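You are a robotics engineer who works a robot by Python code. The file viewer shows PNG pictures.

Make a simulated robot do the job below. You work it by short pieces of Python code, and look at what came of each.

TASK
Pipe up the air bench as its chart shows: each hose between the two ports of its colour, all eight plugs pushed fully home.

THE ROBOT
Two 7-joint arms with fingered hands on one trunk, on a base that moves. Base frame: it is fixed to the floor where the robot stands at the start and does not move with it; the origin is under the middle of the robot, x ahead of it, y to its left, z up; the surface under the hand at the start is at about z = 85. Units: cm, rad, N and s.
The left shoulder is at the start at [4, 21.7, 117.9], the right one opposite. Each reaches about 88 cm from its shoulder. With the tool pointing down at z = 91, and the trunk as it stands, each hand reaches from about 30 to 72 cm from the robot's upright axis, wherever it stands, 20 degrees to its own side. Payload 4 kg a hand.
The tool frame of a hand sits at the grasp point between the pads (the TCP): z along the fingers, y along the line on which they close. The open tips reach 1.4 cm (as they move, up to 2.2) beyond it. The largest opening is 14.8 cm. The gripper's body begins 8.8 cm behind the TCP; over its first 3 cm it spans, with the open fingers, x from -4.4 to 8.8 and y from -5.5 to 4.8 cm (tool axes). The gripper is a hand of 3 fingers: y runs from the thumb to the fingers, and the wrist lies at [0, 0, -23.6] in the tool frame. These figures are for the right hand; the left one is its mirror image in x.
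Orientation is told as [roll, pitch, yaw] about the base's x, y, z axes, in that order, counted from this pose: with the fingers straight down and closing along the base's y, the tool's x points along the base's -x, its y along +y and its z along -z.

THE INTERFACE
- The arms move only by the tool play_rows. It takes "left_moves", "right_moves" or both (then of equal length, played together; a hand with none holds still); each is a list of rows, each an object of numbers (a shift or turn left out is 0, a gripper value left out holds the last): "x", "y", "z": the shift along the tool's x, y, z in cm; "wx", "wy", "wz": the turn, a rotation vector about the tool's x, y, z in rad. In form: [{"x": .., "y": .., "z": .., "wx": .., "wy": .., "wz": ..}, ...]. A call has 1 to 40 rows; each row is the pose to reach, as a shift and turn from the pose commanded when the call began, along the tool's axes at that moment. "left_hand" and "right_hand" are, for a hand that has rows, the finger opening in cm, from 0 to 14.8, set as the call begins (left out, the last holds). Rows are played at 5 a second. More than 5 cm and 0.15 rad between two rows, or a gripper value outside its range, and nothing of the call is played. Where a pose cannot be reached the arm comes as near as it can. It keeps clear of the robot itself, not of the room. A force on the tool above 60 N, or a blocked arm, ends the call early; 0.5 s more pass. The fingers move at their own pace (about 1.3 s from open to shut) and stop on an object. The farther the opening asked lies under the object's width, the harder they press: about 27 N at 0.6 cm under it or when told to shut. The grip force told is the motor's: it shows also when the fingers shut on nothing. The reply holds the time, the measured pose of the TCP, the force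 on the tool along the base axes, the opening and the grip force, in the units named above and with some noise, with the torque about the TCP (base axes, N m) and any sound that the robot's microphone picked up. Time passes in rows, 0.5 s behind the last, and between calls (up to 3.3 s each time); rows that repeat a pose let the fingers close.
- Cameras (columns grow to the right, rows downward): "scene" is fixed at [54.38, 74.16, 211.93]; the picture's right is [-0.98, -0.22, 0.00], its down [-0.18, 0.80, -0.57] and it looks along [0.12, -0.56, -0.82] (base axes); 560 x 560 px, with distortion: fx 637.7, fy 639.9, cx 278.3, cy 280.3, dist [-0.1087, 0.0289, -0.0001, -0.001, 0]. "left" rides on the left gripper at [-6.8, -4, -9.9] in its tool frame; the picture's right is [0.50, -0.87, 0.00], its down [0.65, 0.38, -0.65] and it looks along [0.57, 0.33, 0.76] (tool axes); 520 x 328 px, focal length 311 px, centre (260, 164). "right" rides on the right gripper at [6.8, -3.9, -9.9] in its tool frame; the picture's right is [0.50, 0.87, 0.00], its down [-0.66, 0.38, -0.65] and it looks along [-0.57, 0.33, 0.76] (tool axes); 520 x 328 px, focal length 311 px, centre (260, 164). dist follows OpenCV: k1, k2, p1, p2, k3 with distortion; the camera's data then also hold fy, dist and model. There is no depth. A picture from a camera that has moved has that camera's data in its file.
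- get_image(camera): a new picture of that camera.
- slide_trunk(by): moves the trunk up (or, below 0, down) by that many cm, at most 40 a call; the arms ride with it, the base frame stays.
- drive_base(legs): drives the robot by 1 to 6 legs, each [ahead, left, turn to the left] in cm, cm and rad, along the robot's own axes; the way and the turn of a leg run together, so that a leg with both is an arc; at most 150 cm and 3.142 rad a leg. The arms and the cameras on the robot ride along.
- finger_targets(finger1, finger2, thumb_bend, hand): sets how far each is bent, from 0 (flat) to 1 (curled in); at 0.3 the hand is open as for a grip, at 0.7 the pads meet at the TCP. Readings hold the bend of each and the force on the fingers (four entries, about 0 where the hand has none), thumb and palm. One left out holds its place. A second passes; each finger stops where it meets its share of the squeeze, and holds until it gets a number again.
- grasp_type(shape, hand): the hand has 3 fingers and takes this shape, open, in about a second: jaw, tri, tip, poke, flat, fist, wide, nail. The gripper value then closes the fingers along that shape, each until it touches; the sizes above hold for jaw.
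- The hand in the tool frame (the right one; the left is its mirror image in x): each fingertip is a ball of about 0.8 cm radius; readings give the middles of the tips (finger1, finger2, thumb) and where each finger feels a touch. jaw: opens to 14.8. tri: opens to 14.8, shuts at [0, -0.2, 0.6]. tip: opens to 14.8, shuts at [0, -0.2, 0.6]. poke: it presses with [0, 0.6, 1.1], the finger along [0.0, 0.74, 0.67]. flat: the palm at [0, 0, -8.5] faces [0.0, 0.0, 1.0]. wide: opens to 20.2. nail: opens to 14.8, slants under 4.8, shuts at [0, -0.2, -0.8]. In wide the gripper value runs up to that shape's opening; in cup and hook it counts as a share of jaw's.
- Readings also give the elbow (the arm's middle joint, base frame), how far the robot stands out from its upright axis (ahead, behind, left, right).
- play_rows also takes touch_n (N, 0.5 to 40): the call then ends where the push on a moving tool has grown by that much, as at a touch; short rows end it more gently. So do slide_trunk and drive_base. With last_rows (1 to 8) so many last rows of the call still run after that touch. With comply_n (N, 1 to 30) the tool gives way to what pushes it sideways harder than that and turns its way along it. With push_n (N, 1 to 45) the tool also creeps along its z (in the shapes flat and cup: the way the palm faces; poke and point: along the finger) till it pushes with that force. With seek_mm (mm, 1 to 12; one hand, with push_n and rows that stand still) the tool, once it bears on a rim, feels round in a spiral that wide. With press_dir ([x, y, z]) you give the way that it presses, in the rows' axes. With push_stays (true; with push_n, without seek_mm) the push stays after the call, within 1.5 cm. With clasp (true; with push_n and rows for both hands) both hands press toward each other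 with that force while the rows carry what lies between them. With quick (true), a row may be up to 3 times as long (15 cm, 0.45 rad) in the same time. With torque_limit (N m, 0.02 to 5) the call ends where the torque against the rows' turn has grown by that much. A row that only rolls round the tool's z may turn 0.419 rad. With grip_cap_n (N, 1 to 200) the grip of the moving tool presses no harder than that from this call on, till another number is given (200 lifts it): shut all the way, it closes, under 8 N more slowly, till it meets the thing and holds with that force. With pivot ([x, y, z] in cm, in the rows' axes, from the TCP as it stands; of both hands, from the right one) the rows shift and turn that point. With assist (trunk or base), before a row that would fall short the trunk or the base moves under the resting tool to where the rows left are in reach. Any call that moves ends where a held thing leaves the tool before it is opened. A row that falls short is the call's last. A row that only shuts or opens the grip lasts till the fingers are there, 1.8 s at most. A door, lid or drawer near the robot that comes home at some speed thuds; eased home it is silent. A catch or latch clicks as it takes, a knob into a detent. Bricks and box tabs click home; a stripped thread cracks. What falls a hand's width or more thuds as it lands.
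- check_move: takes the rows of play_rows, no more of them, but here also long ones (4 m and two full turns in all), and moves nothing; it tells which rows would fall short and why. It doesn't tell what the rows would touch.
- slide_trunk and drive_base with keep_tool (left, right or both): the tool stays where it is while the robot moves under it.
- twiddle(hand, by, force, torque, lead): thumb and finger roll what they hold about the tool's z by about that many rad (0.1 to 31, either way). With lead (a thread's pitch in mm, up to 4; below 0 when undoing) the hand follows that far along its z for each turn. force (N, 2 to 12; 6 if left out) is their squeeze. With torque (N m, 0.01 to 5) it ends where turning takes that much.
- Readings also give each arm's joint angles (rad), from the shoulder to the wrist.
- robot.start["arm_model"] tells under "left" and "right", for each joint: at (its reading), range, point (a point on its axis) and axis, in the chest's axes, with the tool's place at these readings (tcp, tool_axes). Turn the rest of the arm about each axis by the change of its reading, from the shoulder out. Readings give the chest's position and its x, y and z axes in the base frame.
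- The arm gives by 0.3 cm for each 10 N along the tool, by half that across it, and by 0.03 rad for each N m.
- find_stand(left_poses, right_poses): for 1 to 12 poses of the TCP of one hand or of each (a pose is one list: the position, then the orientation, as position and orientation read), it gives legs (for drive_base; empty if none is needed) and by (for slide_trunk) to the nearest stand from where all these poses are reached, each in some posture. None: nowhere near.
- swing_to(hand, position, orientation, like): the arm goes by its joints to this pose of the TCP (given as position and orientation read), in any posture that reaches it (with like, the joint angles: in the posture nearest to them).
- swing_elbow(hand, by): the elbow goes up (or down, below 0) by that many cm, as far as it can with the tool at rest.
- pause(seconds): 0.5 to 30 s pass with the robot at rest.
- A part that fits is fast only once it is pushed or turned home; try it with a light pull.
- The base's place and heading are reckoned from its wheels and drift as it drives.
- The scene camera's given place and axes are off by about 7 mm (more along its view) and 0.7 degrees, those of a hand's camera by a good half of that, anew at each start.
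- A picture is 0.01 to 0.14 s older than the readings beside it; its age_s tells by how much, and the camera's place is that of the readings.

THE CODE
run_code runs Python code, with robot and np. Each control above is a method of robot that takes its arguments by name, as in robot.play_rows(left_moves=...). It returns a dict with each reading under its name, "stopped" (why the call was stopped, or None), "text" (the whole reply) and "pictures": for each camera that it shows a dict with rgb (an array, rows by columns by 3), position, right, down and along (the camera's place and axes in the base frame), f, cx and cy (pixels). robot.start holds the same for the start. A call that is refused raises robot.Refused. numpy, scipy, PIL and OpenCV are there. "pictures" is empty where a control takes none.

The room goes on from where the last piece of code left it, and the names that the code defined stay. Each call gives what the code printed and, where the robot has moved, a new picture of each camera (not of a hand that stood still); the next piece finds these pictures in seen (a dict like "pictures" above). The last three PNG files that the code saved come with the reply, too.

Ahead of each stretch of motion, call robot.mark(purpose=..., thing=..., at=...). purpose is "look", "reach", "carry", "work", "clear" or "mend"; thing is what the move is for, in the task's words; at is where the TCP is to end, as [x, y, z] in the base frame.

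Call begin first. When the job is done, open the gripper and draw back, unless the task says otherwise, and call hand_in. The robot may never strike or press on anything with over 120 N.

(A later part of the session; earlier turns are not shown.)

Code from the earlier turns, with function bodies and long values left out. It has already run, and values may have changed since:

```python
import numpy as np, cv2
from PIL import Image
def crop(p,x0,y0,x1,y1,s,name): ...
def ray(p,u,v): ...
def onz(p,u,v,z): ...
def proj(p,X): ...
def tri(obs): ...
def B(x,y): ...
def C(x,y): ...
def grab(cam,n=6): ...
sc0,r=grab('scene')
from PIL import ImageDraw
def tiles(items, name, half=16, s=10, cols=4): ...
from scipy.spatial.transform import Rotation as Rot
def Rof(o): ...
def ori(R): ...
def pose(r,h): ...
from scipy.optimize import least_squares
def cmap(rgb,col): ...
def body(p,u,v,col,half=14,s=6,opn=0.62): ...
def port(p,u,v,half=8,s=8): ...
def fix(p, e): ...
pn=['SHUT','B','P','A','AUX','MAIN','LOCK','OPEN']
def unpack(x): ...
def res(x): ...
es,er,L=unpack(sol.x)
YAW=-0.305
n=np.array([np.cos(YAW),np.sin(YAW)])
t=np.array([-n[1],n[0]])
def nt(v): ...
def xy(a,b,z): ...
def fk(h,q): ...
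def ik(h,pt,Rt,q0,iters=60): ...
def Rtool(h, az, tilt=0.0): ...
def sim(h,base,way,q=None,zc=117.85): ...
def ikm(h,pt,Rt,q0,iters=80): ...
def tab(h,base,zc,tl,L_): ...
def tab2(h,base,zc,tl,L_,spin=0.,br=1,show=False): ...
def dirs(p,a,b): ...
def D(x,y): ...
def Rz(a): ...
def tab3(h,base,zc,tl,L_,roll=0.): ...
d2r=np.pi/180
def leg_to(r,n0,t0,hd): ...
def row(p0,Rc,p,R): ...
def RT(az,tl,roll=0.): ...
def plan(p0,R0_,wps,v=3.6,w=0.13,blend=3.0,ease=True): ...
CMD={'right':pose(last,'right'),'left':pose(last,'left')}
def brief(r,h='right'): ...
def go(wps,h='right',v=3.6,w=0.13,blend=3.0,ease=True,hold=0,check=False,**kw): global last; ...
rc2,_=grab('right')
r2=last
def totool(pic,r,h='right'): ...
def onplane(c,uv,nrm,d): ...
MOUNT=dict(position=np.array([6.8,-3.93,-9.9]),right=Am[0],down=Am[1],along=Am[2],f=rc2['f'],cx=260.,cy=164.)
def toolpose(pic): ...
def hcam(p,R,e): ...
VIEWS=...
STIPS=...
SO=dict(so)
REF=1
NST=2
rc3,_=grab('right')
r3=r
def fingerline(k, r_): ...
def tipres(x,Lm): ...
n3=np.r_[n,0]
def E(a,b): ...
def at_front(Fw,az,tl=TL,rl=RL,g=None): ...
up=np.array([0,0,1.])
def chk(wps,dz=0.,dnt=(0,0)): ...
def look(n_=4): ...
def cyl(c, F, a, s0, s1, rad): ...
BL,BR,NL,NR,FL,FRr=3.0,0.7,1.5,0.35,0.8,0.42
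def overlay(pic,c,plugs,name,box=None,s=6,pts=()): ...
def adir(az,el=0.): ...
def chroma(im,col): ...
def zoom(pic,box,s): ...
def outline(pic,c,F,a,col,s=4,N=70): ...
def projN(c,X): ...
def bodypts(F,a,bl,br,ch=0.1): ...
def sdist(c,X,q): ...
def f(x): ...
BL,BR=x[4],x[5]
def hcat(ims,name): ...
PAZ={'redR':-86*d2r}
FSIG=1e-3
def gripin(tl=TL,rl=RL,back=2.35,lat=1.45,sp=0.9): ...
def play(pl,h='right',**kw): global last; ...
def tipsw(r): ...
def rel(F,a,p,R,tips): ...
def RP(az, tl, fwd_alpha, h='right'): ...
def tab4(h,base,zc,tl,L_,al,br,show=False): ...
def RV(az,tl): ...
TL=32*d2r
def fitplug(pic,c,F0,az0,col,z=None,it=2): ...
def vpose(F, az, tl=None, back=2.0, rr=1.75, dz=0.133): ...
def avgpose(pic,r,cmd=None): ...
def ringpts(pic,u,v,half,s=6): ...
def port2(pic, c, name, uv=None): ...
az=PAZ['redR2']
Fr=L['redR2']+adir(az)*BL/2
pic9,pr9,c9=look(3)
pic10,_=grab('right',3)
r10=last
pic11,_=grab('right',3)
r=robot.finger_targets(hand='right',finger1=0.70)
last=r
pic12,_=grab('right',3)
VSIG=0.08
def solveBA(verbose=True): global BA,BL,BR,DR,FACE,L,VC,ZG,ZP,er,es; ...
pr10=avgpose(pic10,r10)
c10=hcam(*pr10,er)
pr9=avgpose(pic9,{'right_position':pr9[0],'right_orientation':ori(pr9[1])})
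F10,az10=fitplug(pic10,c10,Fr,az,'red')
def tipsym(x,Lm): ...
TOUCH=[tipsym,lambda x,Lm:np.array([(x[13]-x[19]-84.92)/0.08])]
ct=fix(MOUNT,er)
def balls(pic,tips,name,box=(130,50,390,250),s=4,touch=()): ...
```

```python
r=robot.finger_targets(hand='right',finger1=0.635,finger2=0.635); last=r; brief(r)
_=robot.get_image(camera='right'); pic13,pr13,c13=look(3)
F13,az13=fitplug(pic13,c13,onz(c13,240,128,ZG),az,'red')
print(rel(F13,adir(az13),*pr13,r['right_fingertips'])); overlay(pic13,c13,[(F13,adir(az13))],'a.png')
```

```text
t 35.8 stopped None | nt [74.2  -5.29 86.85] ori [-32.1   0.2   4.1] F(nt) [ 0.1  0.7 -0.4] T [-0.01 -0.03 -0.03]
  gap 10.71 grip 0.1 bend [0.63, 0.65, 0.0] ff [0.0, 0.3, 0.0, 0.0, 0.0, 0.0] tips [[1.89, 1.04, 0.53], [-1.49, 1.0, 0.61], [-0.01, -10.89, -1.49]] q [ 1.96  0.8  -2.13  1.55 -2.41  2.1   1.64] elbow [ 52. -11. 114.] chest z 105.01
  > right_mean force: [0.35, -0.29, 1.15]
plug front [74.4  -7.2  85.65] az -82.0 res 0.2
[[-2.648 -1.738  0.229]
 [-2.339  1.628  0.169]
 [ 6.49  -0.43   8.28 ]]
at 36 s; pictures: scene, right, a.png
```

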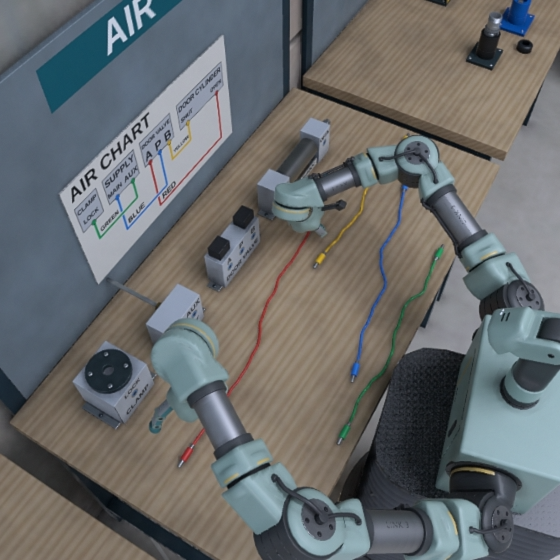

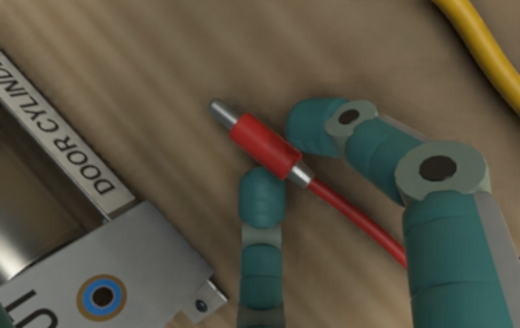

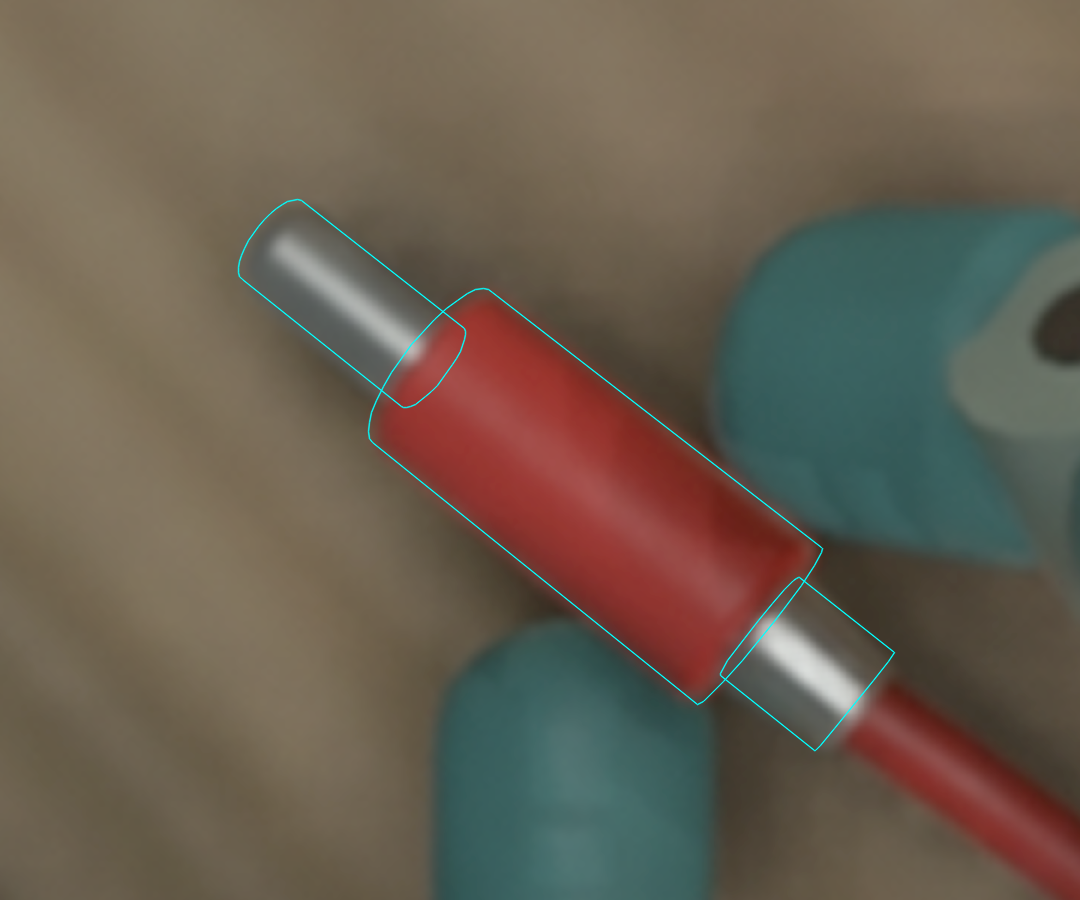

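```python
def recentre(F,az_,pr,tips,back=1.95,dz=0.0,tl=None):
    # move so that the middle of the two tips lies 'back' behind the body front, on the axis; height changed by dz
    mid=np.mean(np.array(tips)[:2],0); X=pr[0]+pr[1]@mid; R=RV(az_,TL if tl is None else tl)
    Xn=F-adir(az_)*back; Xn[2]=X[2]+dz
    return Xn-R@mid,R
CMD['right']=pr13
pn_,Rn=recentre(F13,az13,pr13,last['right_fingertips'])
r=play([((pr13[0]+pn_)/2+0.05*up,Rn),(pn_+0.05*up,Rn),(pn_-0.17*up,Rn)]); assert r['stopped'] is None
pic14,pr14,c14=look(2); F14,az14=fitplug(pic14,c14,F13,az13,'red'); print(rel(F14,adir(az14),*pr14,r['right_fingertips']))
```

```text
t 37.1 stopped None | nt [74.46 -5.87 86.94] ori [-31.8   0.    8.3] F(nt) [-0.8  0.6  0.5] T [-0.    0.01  0.02]
  gap 10.69 grip 0.8 bend [0.63, 0.63, 0.0] ff [1.0, 0.4, 0.0, 0.0, 0.1, 0.0] tips [[1.76, 1.01, 0.6], [-1.85, 1.02, 0.59], [-0.01, -10.89, -1.49]] q [ 1.96  0.83 -2.13  1.59 -2.42  2.06  1.61] elbow [ 52. -12. 114.] chest z 105.01
  > right_touch: [[1.49, 1.32, 1.51], [-1.38, 1.27, 1.51], -]
  > right joints allow a turn about the tool's z of: [1.571, -4.712]
plug front [74.52 -7.26 85.65] az -82.6 res 0.12
[[-1.93  -1.666  0.229]
 [-2.001  1.943  0.233]
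 [ 7.052  0.244  8.277]]
at 37 s; pictures: scene, right
```

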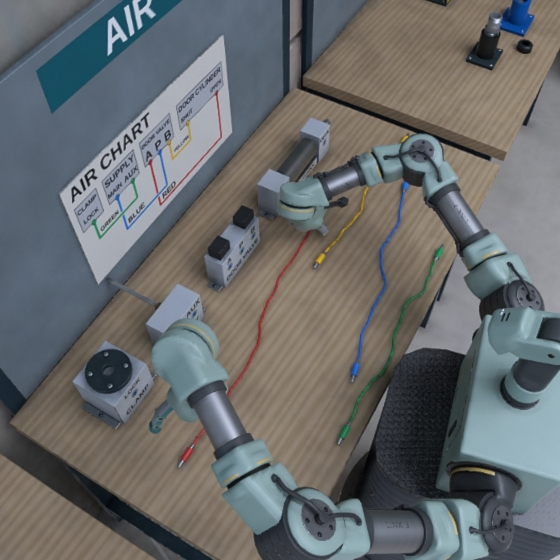

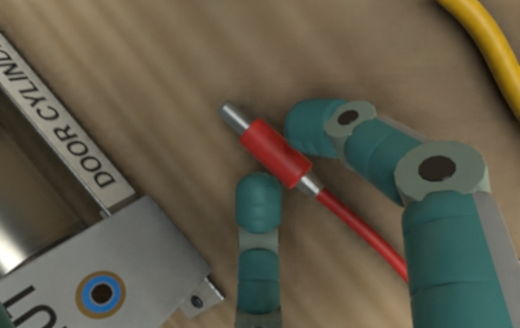

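```python
r=robot.finger_targets(hand='right',finger1=0.71,finger2=0.71); last=r; brief(r)
_=robot.get_image(camera='right'); pic15,_=grab('right',3)
hcat([Image.fromarray(zoom(p_,(190,70,350,230),5)) for p_ in (pic14,pic15)],'a.png')
```

```text
t 38.2 stopped None | nt [74.47 -5.84 86.98] ori [-31.9   0.    8.3] F(nt) [ 1.4 -0.1  1.8] T [-0.04  0.02 -0.01]
  gap 10.4 grip 4.1 bend [0.65, 0.68, 0.0] ff [4.0, 3.5, 0.0, 0.0, 0.0, 0.1] tips [[1.36, 0.68, 0.79], [-0.97, 0.3, 0.79], [-0.01, -10.89, -1.49]] q [ 1.96  0.83 -2.13  1.59 -2.42  2.07  1.61] elbow [ 52. -12. 114.] chest z 105.01
  > right_mean force: [0.12, 0.23, 1.42]
  > right_touch: [[0.89, 0.8, 1.19], [-0.41, 0.52, 1.1], -]
at 38 s; pictures: scene, a.png
```

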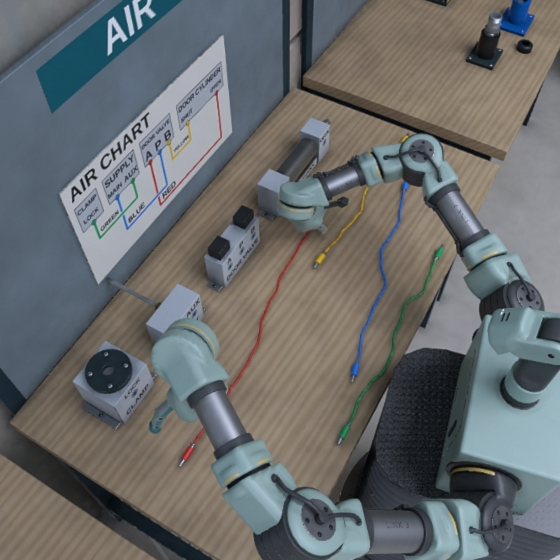

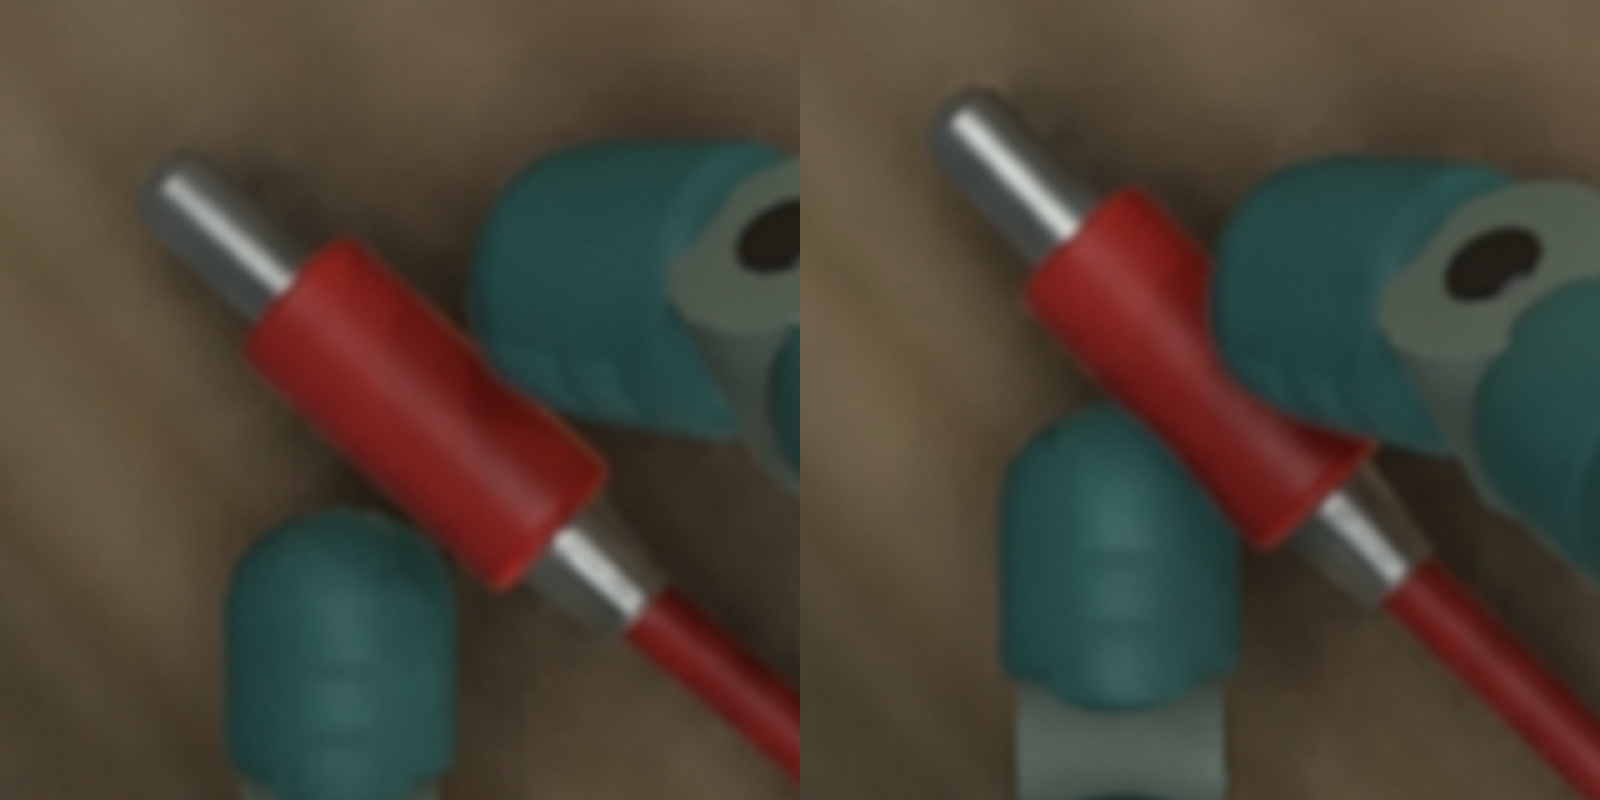

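```python
robot.mark(purpose='carry',thing='red hose plug to the OPEN port',at=list(L['OPEN']-2*n3+up))
p0,Rc=CMD['right']
r=go([(p0+4.8*up,Rc)],v=1.5)
pic16,_=grab('right',3)
hcat([Image.fromarray(zoom(p_,(190,70,350,230),5)) for p_ in (pic15,pic16)],'a.png')
```

```text
t 39.8 stopped None | nt [74.49 -5.89 91.62] ori [-31.8   0.    8.3] F(nt) [ 0.1  0.6 -0.2] T [0.03 0.04 0.  ]
  gap 10.47 grip 3.0 bend [0.65, 0.68, 0.0] ff [3.1, 3.0, 0.0, 0.0, 0.0, 0.0] tips [[1.45, 0.87, 0.73], [-0.94, 0.37, 0.84], [-0.01, -10.89, -1.49]] q [ 2.07  0.82 -2.16  1.57 -2.4   2.14  1.52] elbow [ 51. -12. 117.] chest z 105.01
  > right_touch: [[0.78, 0.81, 1.0], [-0.41, 0.61, 1.02], -]
  > right joints allow a turn about the tool's z of: [1.745, -4.712]
at 40 s; pictures: scene, right, a.png
```

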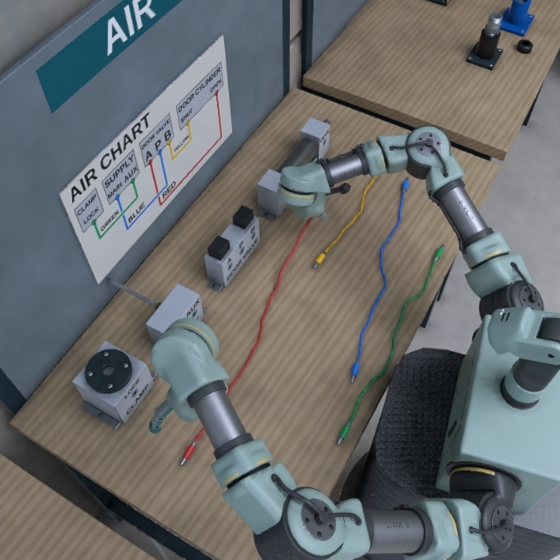

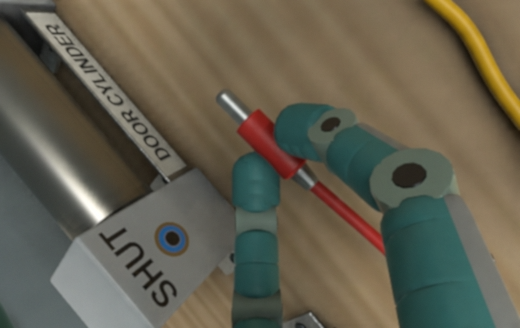

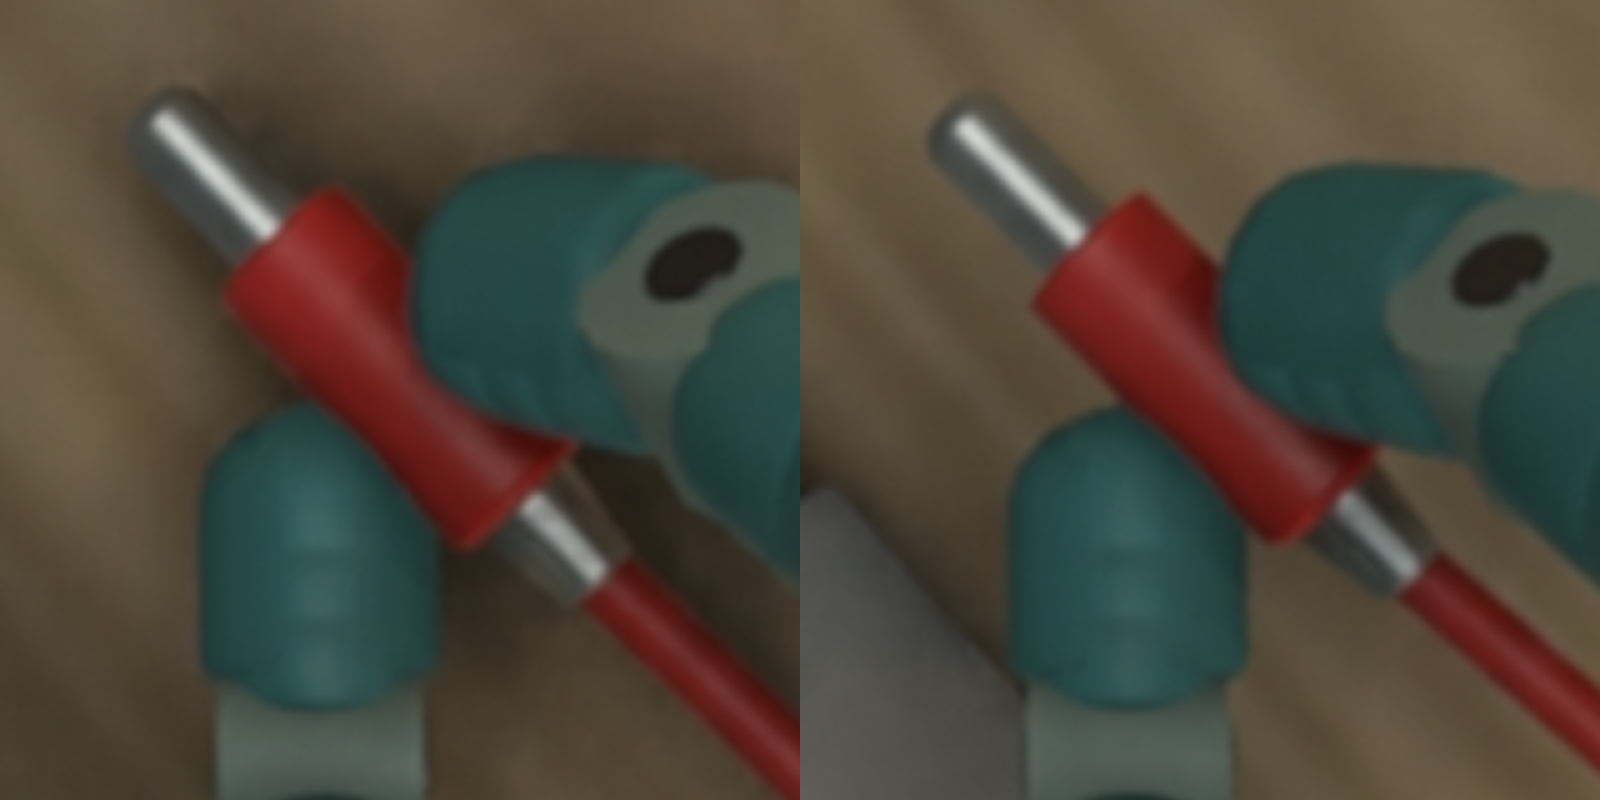

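```python
def Rg_(tl=None): return RP(0,TL if tl is None else tl,270*d2r)   # tool -> (fwd,left,up)
def gcam(tl=None): return hcam(np.zeros(3),Rg_(tl),er)             # camera in the grip frame (origin TCP)
def ad(yw,pt): return np.array([np.cos(pt)*np.cos(yw),np.cos(pt)*np.sin(yw),np.sin(pt)])
def inhand(pic,col,tips=None,x0=None,tl=None,show=None):
    c=gcam(tl); x=np.array([1.6,0,-1.3,0,0]) if x0 is None else np.array(x0,float)
    for i in range(2):
        q=outline(pic,c,x[:3],ad(*x[3:]),col,N=120)
        def f(x):
            a=ad(*x[3:]); d=sdist(c,bodypts(x[:3],a,BL,BR),q)/0.5
            return d
        so_=least_squares(f,x,loss='cauchy',f_scale=0.7); x=so_.x
    sd=np.sqrt(np.diag(np.linalg.inv(so_.jac.T@so_.jac)))
    a=ad(*x[3:]); print('front',x[:3].round(2),'yaw,pitch',(x[3:]/d2r).round(1),'+-',sd[:3].round(2),(sd[3:]/d2r).round(1),'tip',(x[:3]+NL*a).round(2),'res',np.median(np.abs(so_.fun))*0.5)
    if tips is not None: print(rel(x[:3],a,np.zeros(3),Rg_(tl),tips[:2]).round(2).tolist())
    if show: overlay(pic,c,[(x[:3],a)],show,box=(190,70,350,230),s=5)
    return x
ims=[]
for pc,tp in ((pic13,None),(pic14,None),(pic15,[[1.36,0.68,0.79],[-0.97,0.3,0.79]]),(pic16,last['right_fingertips'])):
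    x=inhand(pc,'red',tp,show='/tmp/t.png'); ims.append(Image.open('/tmp/t.png').copy())
hcat(ims[2:],'a.png')
```

```text
front [ 1.94 -0.   -1.18] yaw,pitch [0.1 6.2] +- [0.01 0.03 0.04] [1.  1.1] tip [ 3.43  0.   -1.02] res 0.15927083220897487
front [ 1.42 -0.14 -1.24] yaw,pitch [-1.1  0.5] +- [0.01 0.03 0.04] [0.9 1.5] tip [ 2.92 -0.17 -1.23] res 0.15499336759653914
front [ 1.82 -0.4  -1.28] yaw,pitch [-8.2  3.8] +- [0.01 0.02 0.03] [1.  1.5] tip [ 3.3  -0.62 -1.18] res 0.1589519150864973
[[-1.8, -1.23, 0.37], [-1.8, 1.12, 0.58]]
front [ 1.76 -0.31 -1.44] yaw,pitch [-6.9  5.4] +- [0.01 0.03 0.04] [0.8 1.1] tip [ 3.24 -0.49 -1.3 ] res 0.1730215535380495
[[-1.92, -1.38, 0.55], [-1.71, 1.05, 0.7]]
at 40 s; pictures: t.png, a.png
```

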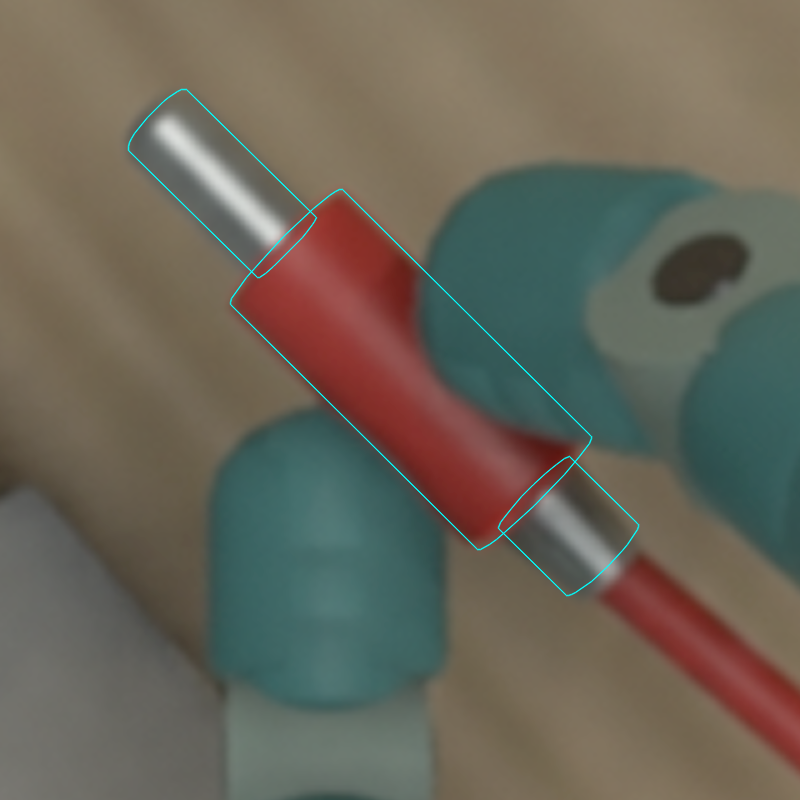

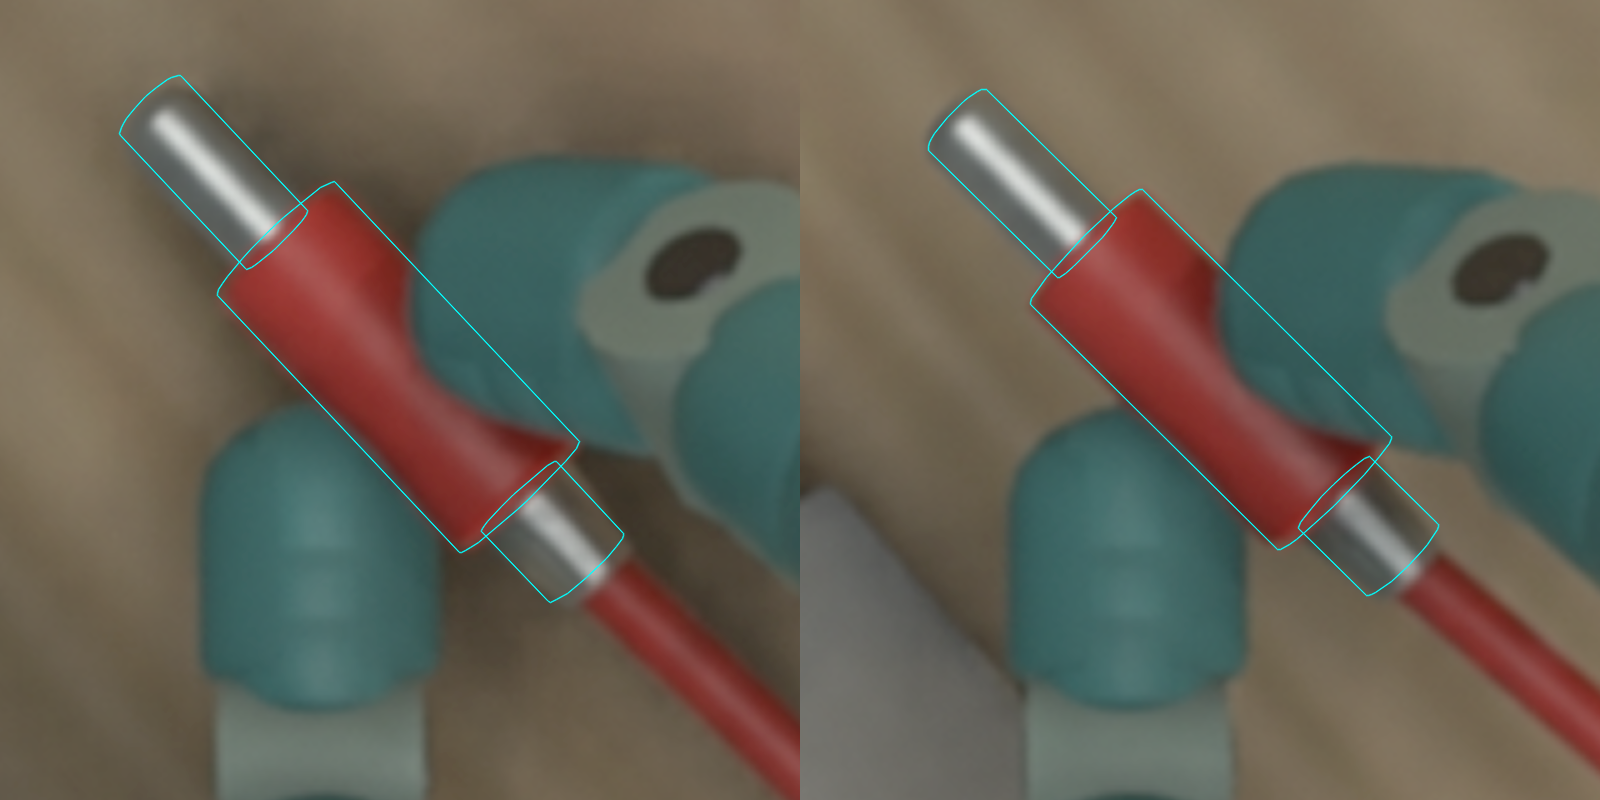

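```python
def toport(X,x,gap,tl=None,corr=(1.,1.)):
    # TCP pose that puts the nipple tip 'gap' before port point X; x = plug pose in the grip frame
    Rp=Rz(x[3]*corr[0])@Rot.from_euler('y',-x[4]*corr[1]).as_matrix()      # plug axes in grip frame
    Rw=Rz(YAW+FACE[1])@Rp.T; tip=x[:3]+NL*ad(*x[3:]); nn=Rz(YAW+FACE[1])[:,0]
    return X-gap*nn-Rw@tip,Rw@Rg_(tl)
x16=x.copy()
pt,Rt=toport(L['OPEN'],x16,2.0,corr=(1,0.5)); print(nt(pt))
p0,Rc=CMD['right']
mid=xy(74.0,-19,92.5); Rm=RV(-45*d2r,TL)
W=[(mid,Rm),(pt,Rt)]
go(W,check=True)
r=go(W,v=2.8,w=0.11); assert r['stopped'] is None
pic17,pr17,c17=look(4); x17=inhand(pic17,'red',r['right_fingertips'],x16,show='a.png')
```

```text
[ 77.992 -28.043  91.802]
14 every row is in reach
right fingertips at the last pose, as now bent (base frame): [[65.5, -51.6, 90.8], [66.3, -49.4, 91.0], [74.7, -52.0, 98.5]]
t 42.3 stopped stopped in row 11 (right hand): the held thing left the tool; the commanded pose is now the measured one | nt [ 74.77 -20.46  92.5 ] ori [-31.3  -0.1  53.6] F(nt) [-0.5 -0.2  0. ] T [0.01 0.   0.01]
  gap 10.34 grip 0.1 bend [0.68, 0.7, 0.0] ff [0.0, 0.0, 0.0, 0.1, 0.0, 0.0] tips [[1.01, 0.73, 0.67], [-0.44, 0.47, 0.69], [-0.01, -10.89, -1.49]] q [ 2.26  1.33 -2.17  1.69 -2.42  1.68  0.67] elbow [ 39. -24. 111.] chest z 105.12
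  > right joints allow a turn about the tool's z of: [2.443, -3.665]
  > stopped in row 11 (right hand): the held thing left the tool; the commanded pose is now the measured one
Traceback (most recent call last):
  File "code44", line 13, in <module>
    r=go(W,v=2.8,w=0.11); assert r['stopped'] is None
                                 ^^^^^^^^^^^^^^^^^^^^
AssertionError
at 42 s; pictures: scene, right
```

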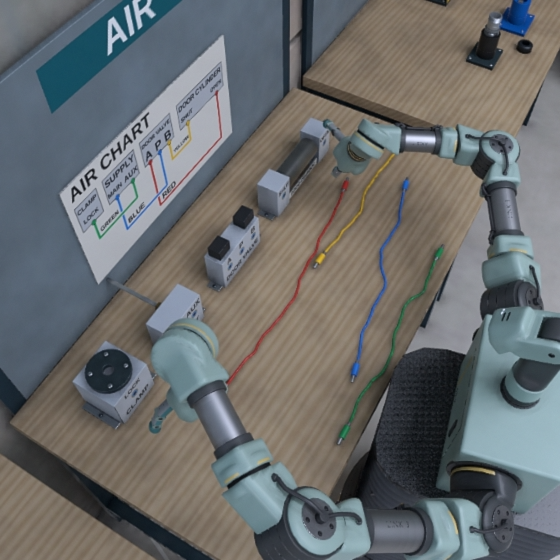

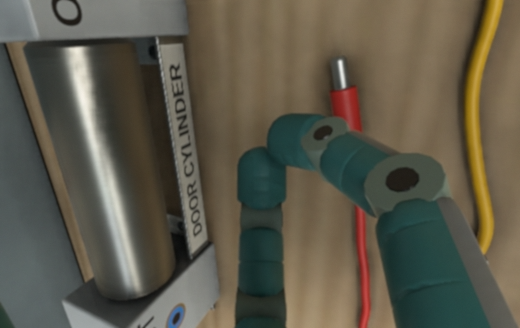

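```python
pic17,pr17,c17=look(4); sc17,_=grab('scene',4)
F17,az17=fitplug(pic17,c17,onz(c17,343,88,ZG),-86*d2r,'red')
overlay(pic17,c17,[(F17,adir(az17))],'a.png',s=4)
s=fix(sc0,es)
def topview(pic,cam,name,z=None,n0=36,n1=90,t0=-50,t1=70,k=10):
    z=ZG-0.3 if z is None else z
    tt,nn_=np.meshgrid(np.linspace(t1,t0,int((t1-t0)*k)),np.linspace(n1,n0,int((n1-n0)*k)))
    X=np.stack([nn_*n[0]+tt*t[0],nn_*n[1]+tt*t[1],np.full_like(tt,z)],-1).reshape(-1,3)-cam['position']
    x,y,zz=X@cam['right'],X@cam['down'],X@cam['along']; x=x/zz;y=y/zz
    if 'dist' in cam:
        k1,k2,p1,p2,k3=cam['dist']; r2=x*x+y*y; s_=1+k1*r2+k2*r2*r2; x,y=x*s_+2*p1*x*y+p2*(r2+2*x*x),y*s_+p1*(r2+2*y*y)+2*p2*x*y
    u=(cam['cx']+cam['f']*x).reshape(tt.shape).astype(np.float32); v=(cam['cy']+cam.get('fy',cam['f'])*y).reshape(tt.shape).astype(np.float32)
    im=Image.fromarray(cv2.remap(pic['rgb'],u,v,cv2.INTER_CUBIC)); d=ImageDraw.Draw(im)
    for a in range(int(np.ceil(t0/10))*10,int(t1)+1,10): d.text(((t1-a)*k-6,2),str(a),fill=(255,255,0)); d.line([((t1-a)*k,14),((t1-a)*k,22)],fill=(255,255,0))
    for a in range(int(np.ceil(n0/10))*10,int(n1)+1,10): d.text((12,(n1-a)*k-5),str(a),fill=(255,255,0)); d.line([(0,(n1-a)*k),(8,(n1-a)*k)],fill=(255,255,0))
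    im.save(name)
topview(sc17,s,'b.png')
```

```text
plug front [ 73.33 -22.29  85.65] az -78.9 res 0.11
at 42 s; pictures: a.png, b.png
```

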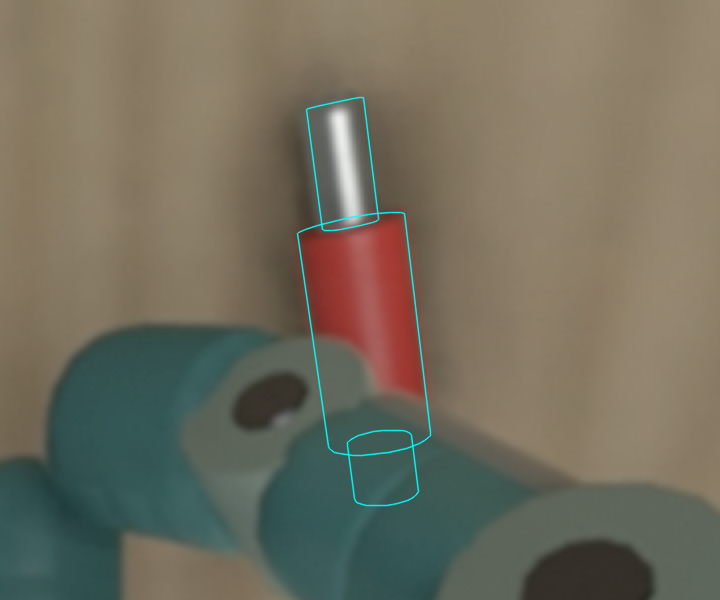

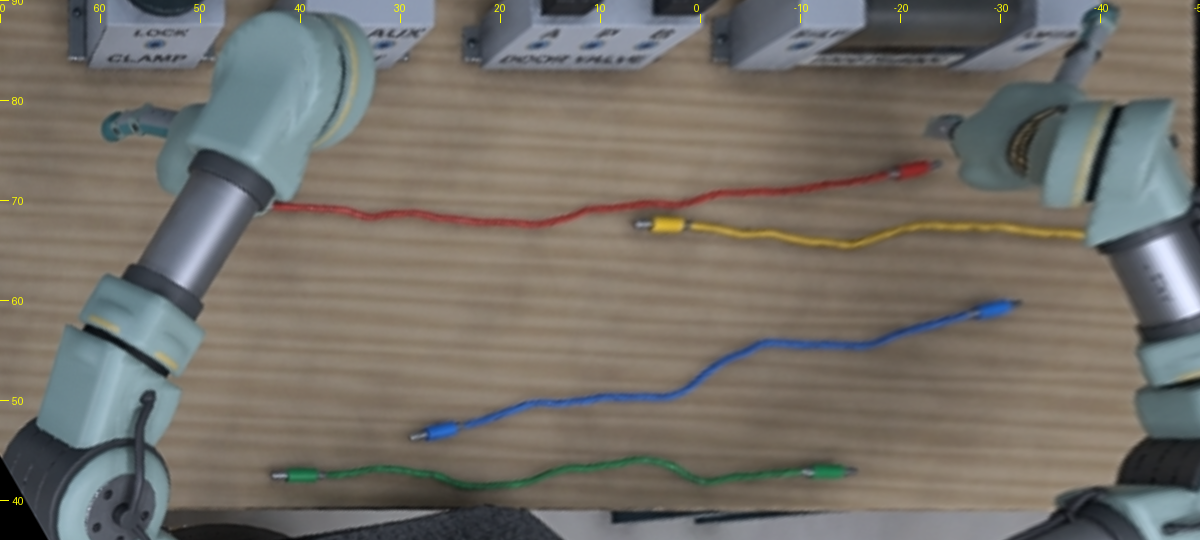

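```python
ct=fix(MOUNT,er); e=np.array([np.cos(np.pi/6),.5,0]); nn=np.array([.5,-np.cos(np.pi/6),0])
for nm,tp,dj,mj in [('r3.0',(2.98,.62),(377,107),(472,163)),('r1.04',(1.04,.62),(320.5,130.5),(401.5,177.5)),('r2.3',(2.3,.66),(355,116),(445,168)),('r3.94',(3.94,1.31),(383,99),(447,168)),('open',(8.15,.61),(519,65),None)]:
    for off in (0.85,):
        A=onplane(ct,dj,nn,off); a=np.array([A@e,A[2]]); tp=np.array(tp)
        s_=f'{nm} distal joint {a.round(2)} len {np.linalg.norm(tp-a):.2f} slant {np.degrees(np.arctan2(a[0]-tp[0],tp[1]-a[1])):.0f}'
        if mj:
            M=onplane(ct,mj,nn,off+0.1); m=np.array([M@e,M[2]]); s_+=f' | mid {m.round(2)} len {np.linalg.norm(m-a):.2f} slant {np.degrees(np.arctan2(m[0]-a[0],a[1]-m[1])):.0f}'
        print(s_)
c1=VC[1]; s=fix(sc0,es)
def G(x,y): return (20+x/5-0.4,100+y/5-0.4)
crop(sc0,190,190,280,300,9,'a.png'); crop(sc0,60,330,170,440,9,'b.png')
print('solenoid front bottom/top');
for nf in (83.3,84.0,84.5): print(nf,[nt(onplane(c1,G(*uv),n3,nf)).round(1).tolist() for uv in [(258,482),(412,545),(212,560),(368,622)]])
print('valve top edge',nt(onplane(c1,G(452,532),n3,83.3)),'supply',nt(onplane(c1,G(752,662),n3,83.3)),'clamp',nt(onplane(c1,G(1448,985),n3,83.35)))
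```

```text
r3.0 distal joint [ 4.52 -0.9 ] len 2.16 slant 45 | mid [ 5.55 -4.14] len 3.40 slant 18
r1.04 distal joint [ 2.75 -0.81] len 2.23 slant 50 | mid [ 4.24 -3.86] len 3.39 slant 26
r2.3 distal joint [ 3.86 -0.86] len 2.18 slant 46 | mid [ 5.08 -4.02] len 3.39 slant 21
r3.94 distal joint [ 4.77 -0.65] len 2.13 slant 23 | mid [ 5.12 -4.04] len 3.40 slant 6
open distal joint [ 7.73 -1.71] len 2.35 slant -10
solenoid front bottom/top
83.3 [[83.3, 16.9, 95.4], [83.3, 20.8, 95.2], [83.3, 16.9, 97.9], [83.3, 20.7, 97.8]]
84.0 [[84.0, 16.9, 94.8], [84.0, 20.9, 94.7], [84.0, 17.0, 97.4], [84.0, 20.8, 97.3]]
84.5 [[84.5, 16.9, 94.5], [84.5, 21.0, 94.3], [84.5, 17.0, 97.1], [84.5, 20.9, 97.0]]
valve top edge [83.3   21.607 94.284] supply [83.3   30.837 94.055] clamp [83.35  61.143 94.159]
at 42 s; pictures: a.png, b.png
```

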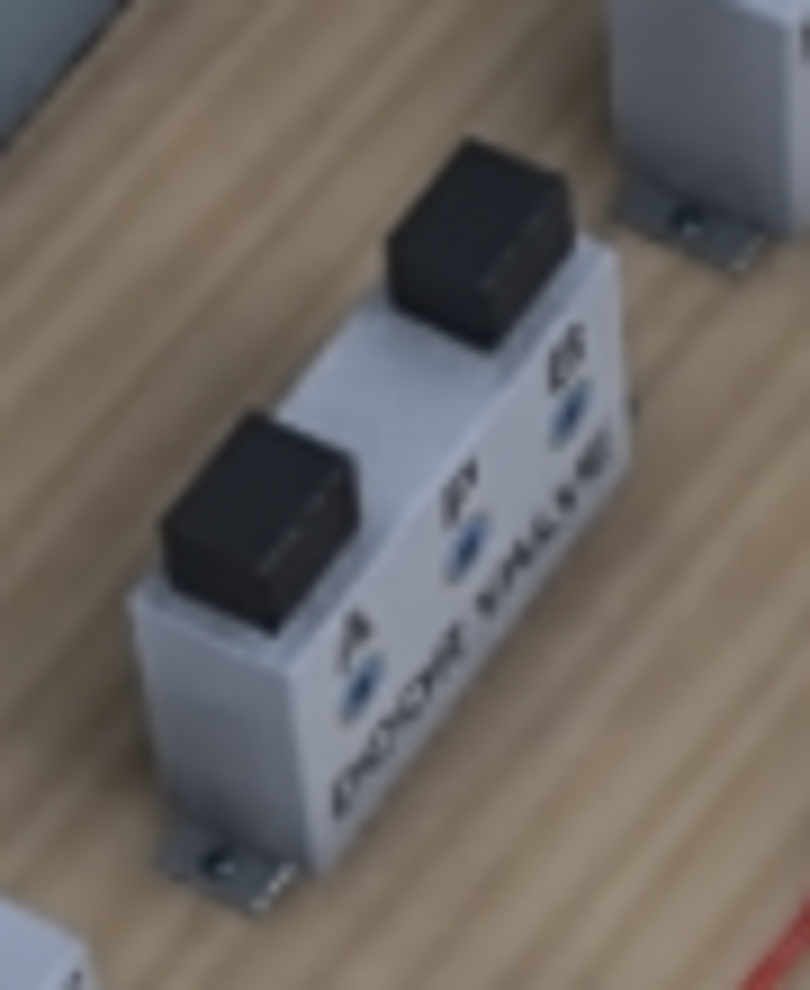

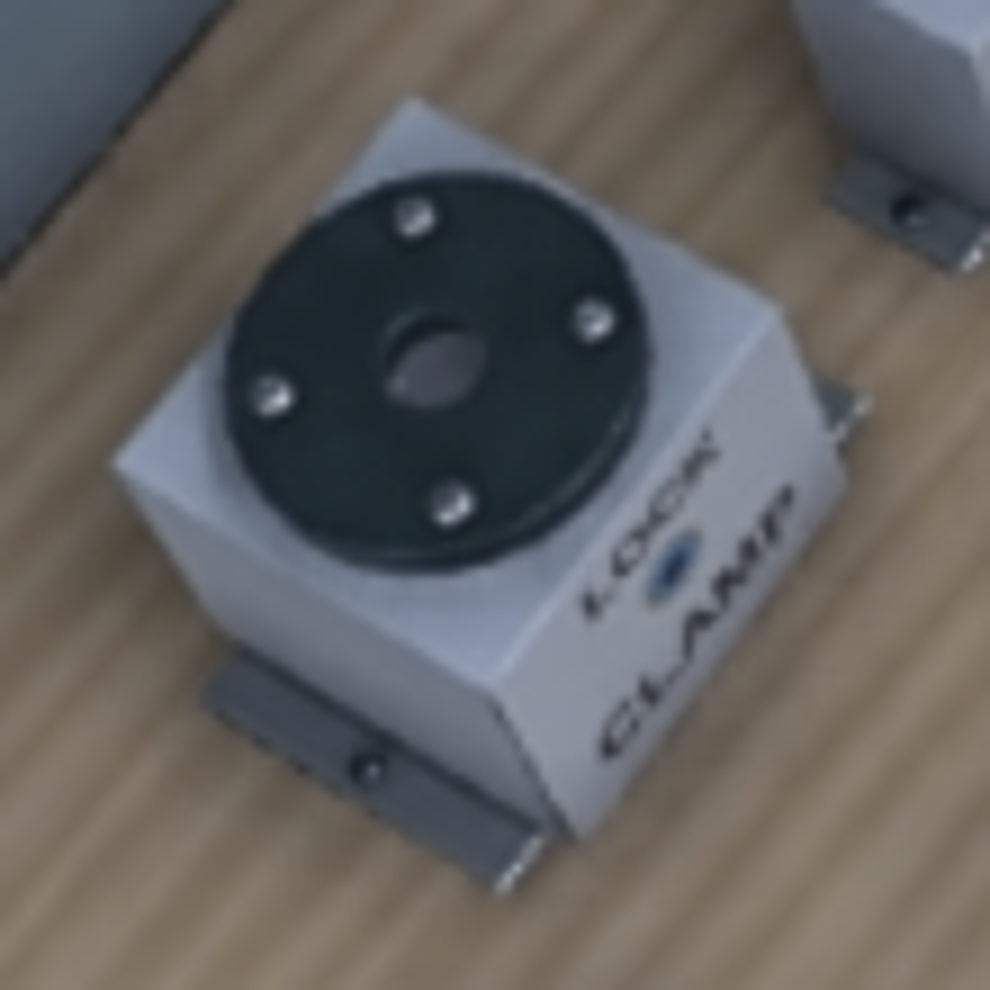

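```python
def fingers(a,b=None,**kw):
    global last
    r=robot.finger_targets(hand='right',finger1=a,finger2=a if b is None else b,**kw); last=r; brief(r); return r
def sync(): CMD['right']=pose(last,'right')
TIPO=np.array([0,1.02,0.6])
def over(F,az_,h,back=1.8,tl=None):
    R=RV(az_,TL if tl is None else tl); X=F-adir(az_)*back; X[2]=ZG+0.23+h; return X-R@TIPO,R
robot.mark(purpose='mend',thing='red hose, right plug',at=list(over(F17,az17,0)[0]))
sync(); fingers(0.63)
r=go([over(F17,az17,2.5),over(F17,az17,1.3)],v=2.0,blend=1.0); assert r['stopped'] is None
pic18,pr18,c18=look(3); F18,az18=fitplug(pic18,c18,F17,az17,'red'); print(rel(F18,adir(az18),*pr18,r['right_fingertips'])); overlay(pic18,c18,[(F18,adir(az18))],'a.png',s=4)
```

```text
t 43.2 stopped None | nt [ 74.77 -20.66  92.49] ori [-31.4  -0.1  53.4] F(nt) [-0.7  0.2  0.7] T [-0.03  0.    0.01]
  gap 10.77 grip 0.0 bend [0.63, 0.63, 0.0] ff [0.0, 0.0, 0.0, 0.1, 0.1, 0.1] tips [[1.82, 1.03, 0.57], [-1.8, 1.06, 0.64], [-0.01, -10.89, -1.49]] q [ 2.26  1.33 -2.17  1.69 -2.42  1.68  0.67] elbow [ 39. -24. 111.] chest z 105.12
  > right_mean force: [0.22, 0.15, -0.02]
t 45.5 stopped None | nt [ 73.12 -21.32  88.36] ori [-31.8  -0.2  10.7] F(nt) [-0.2  0.  -0.7] T [-0.02  0.03  0.  ]
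  gap 10.78 grip 0.1 bend [0.63, 0.63, 0.0] ff [0.1, 0.1, 0.0, 0.0, 0.1, 0.0] tips [[1.82, 1.03, 0.57], [-1.89, 1.1, 0.6], [-0.01, -10.89, -1.49]] q [ 2.08  1.13 -2.21  1.53 -2.52  1.95  1.3 ] elbow [ 45. -20. 113.] chest z 105.17
  > right joints allow a turn about the tool's z of: [1.92, -4.363]
plug front [ 73.39 -22.52  85.65] az -78.1 res 0.15
[[-1.869 -1.812  1.622]
 [-1.833  1.898  1.569]
 [ 7.207 -0.196  9.666]]
at 46 s; pictures: scene, right, a.png
```

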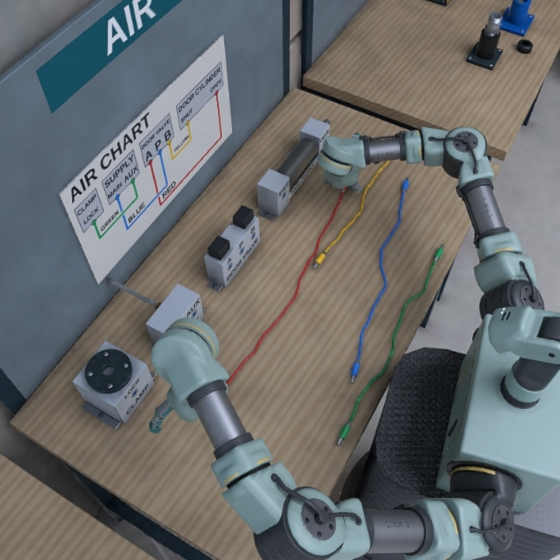

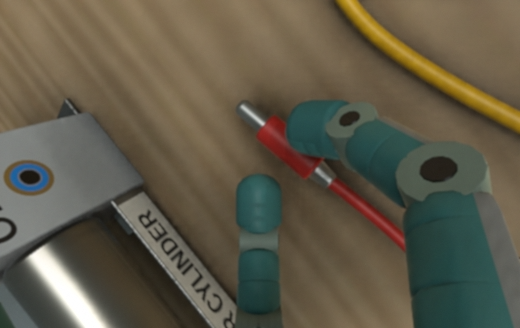

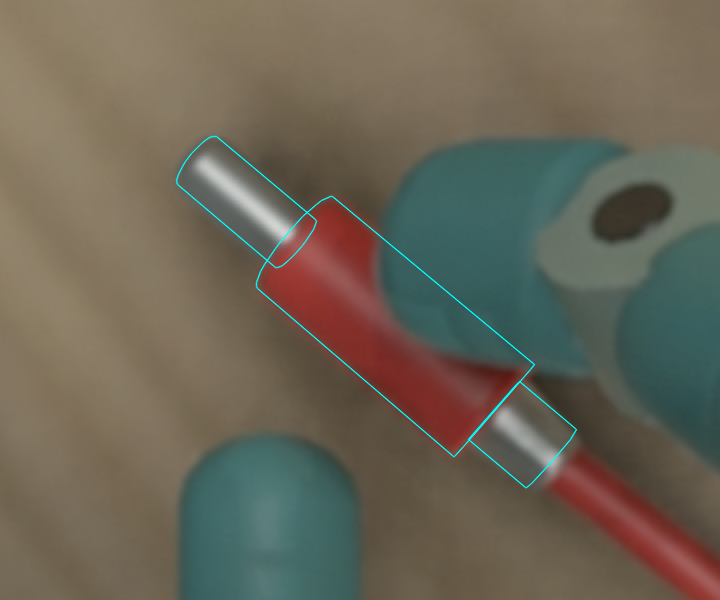

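```python
uv,X,rad=port2(pic18,c18,'OPEN'); print(nt(X),nt(L['OPEN']),rad)
VIEWS.append(dict(pose=pr18,stand=1,obs={'OPEN':uv},outl={'redR3':outline(pic18,c18,F18,adir(az18),'red')})); L['redR3']=F18-adir(az18)*BL/2; PAZ['redR3']=az18
p0,Rc=CMD['right']; sh=0.05*adir(az18)
r=play([(p0+sh-z*up,Rc) for z in (0.45,0.9,1.2,1.35,1.47,1.58,1.68,1.78,1.88,1.98)],touch_n=5.0); print(tipsw(r))
pic19,_=grab('right',2)
r=fingers(0.75)
pic20,_=grab('right',3); hcat([Image.fromarray(zoom(p_,(190,70,350,230),5)) for p_ in (pic19,pic20)],'a.png')
x20=inhand(pic20,'red',r['right_fingertips'],x16)
```

```text
[ 83.203 -28.313  90.515] [ 83.203 -28.153  90.346] 0.7751566802768759
t 47.5 stopped stopped in row 7 (right hand): the force on the tool changed by as much as was asked; the commanded pose now lies on the row's line, as far along as the tool got | nt [ 72.99 -21.24  87.08] ori [-31.9  -0.2  10.8] F(nt) [-0.5 -1.2  6.3] T [-0.06  0.    0.05]
  gap 10.82 grip 3.0 bend [0.63, 0.63, 0.0] ff [3.5, 3.3, 0.1, 0.0, 0.1, 0.0] tips [[1.82, 1.13, 0.64], [-1.71, 1.09, 0.64], [-0.01, -10.89, -1.49]] q [ 2.04  1.13 -2.2   1.54 -2.52  1.93  1.33] elbow [ 45. -20. 112.] chest z 105.22
  > right_touch: [[1.34, 1.51, 1.5], [-1.3, 1.29, 1.68], -]
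  > right joints allow a turn about the tool's z of: [1.92, -4.363]
  > stopped in row 7 (right hand): the force on the tool changed by as much as was asked; the commanded pose now lies on the row's line, as far along as the tool got
[[ 71.087 -20.972  85.934]
 [ 74.561 -20.346  85.966]
 [ 74.557 -29.552  94.102]]
t 48.5 stopped None | nt [ 73.12 -21.2   86.83] ori [-31.9   0.1  10.7] F(nt) [ 0.8  0.6 -0.2] T [ 0.05 -0.03 -0.01]
  gap 10.22 grip 3.6 bend [0.67, 0.68, 0.0] ff [3.7, 3.4, 0.0, 0.1, 0.1, 0.1] tips [[1.32, 0.64, 0.6], [-1.18, 0.37, 0.51], [-0.01, -10.89, -1.49]] q [ 2.04  1.13 -2.2   1.54 -2.52  1.92  1.33] elbow [ 45. -20. 112.] chest z 105.09
  > right_mean force: [-0.06, -0.28, 1.37]
  > right_touch: [[0.67, 0.66, 0.67], [-0.64, 0.59, 0.7], -]
front [ 1.52 -0.2  -0.88] yaw,pitch [-11.1  14.8] +- [0.02 0.03 0.05] [0.9 1.3] tip [ 2.94 -0.48 -0.5 ] res 0.19348383949276382
[[-1.44, -1.44, 0.42], [-1.68, 1.05, 0.71]]
at 49 s; pictures: scene, right, a.png
```

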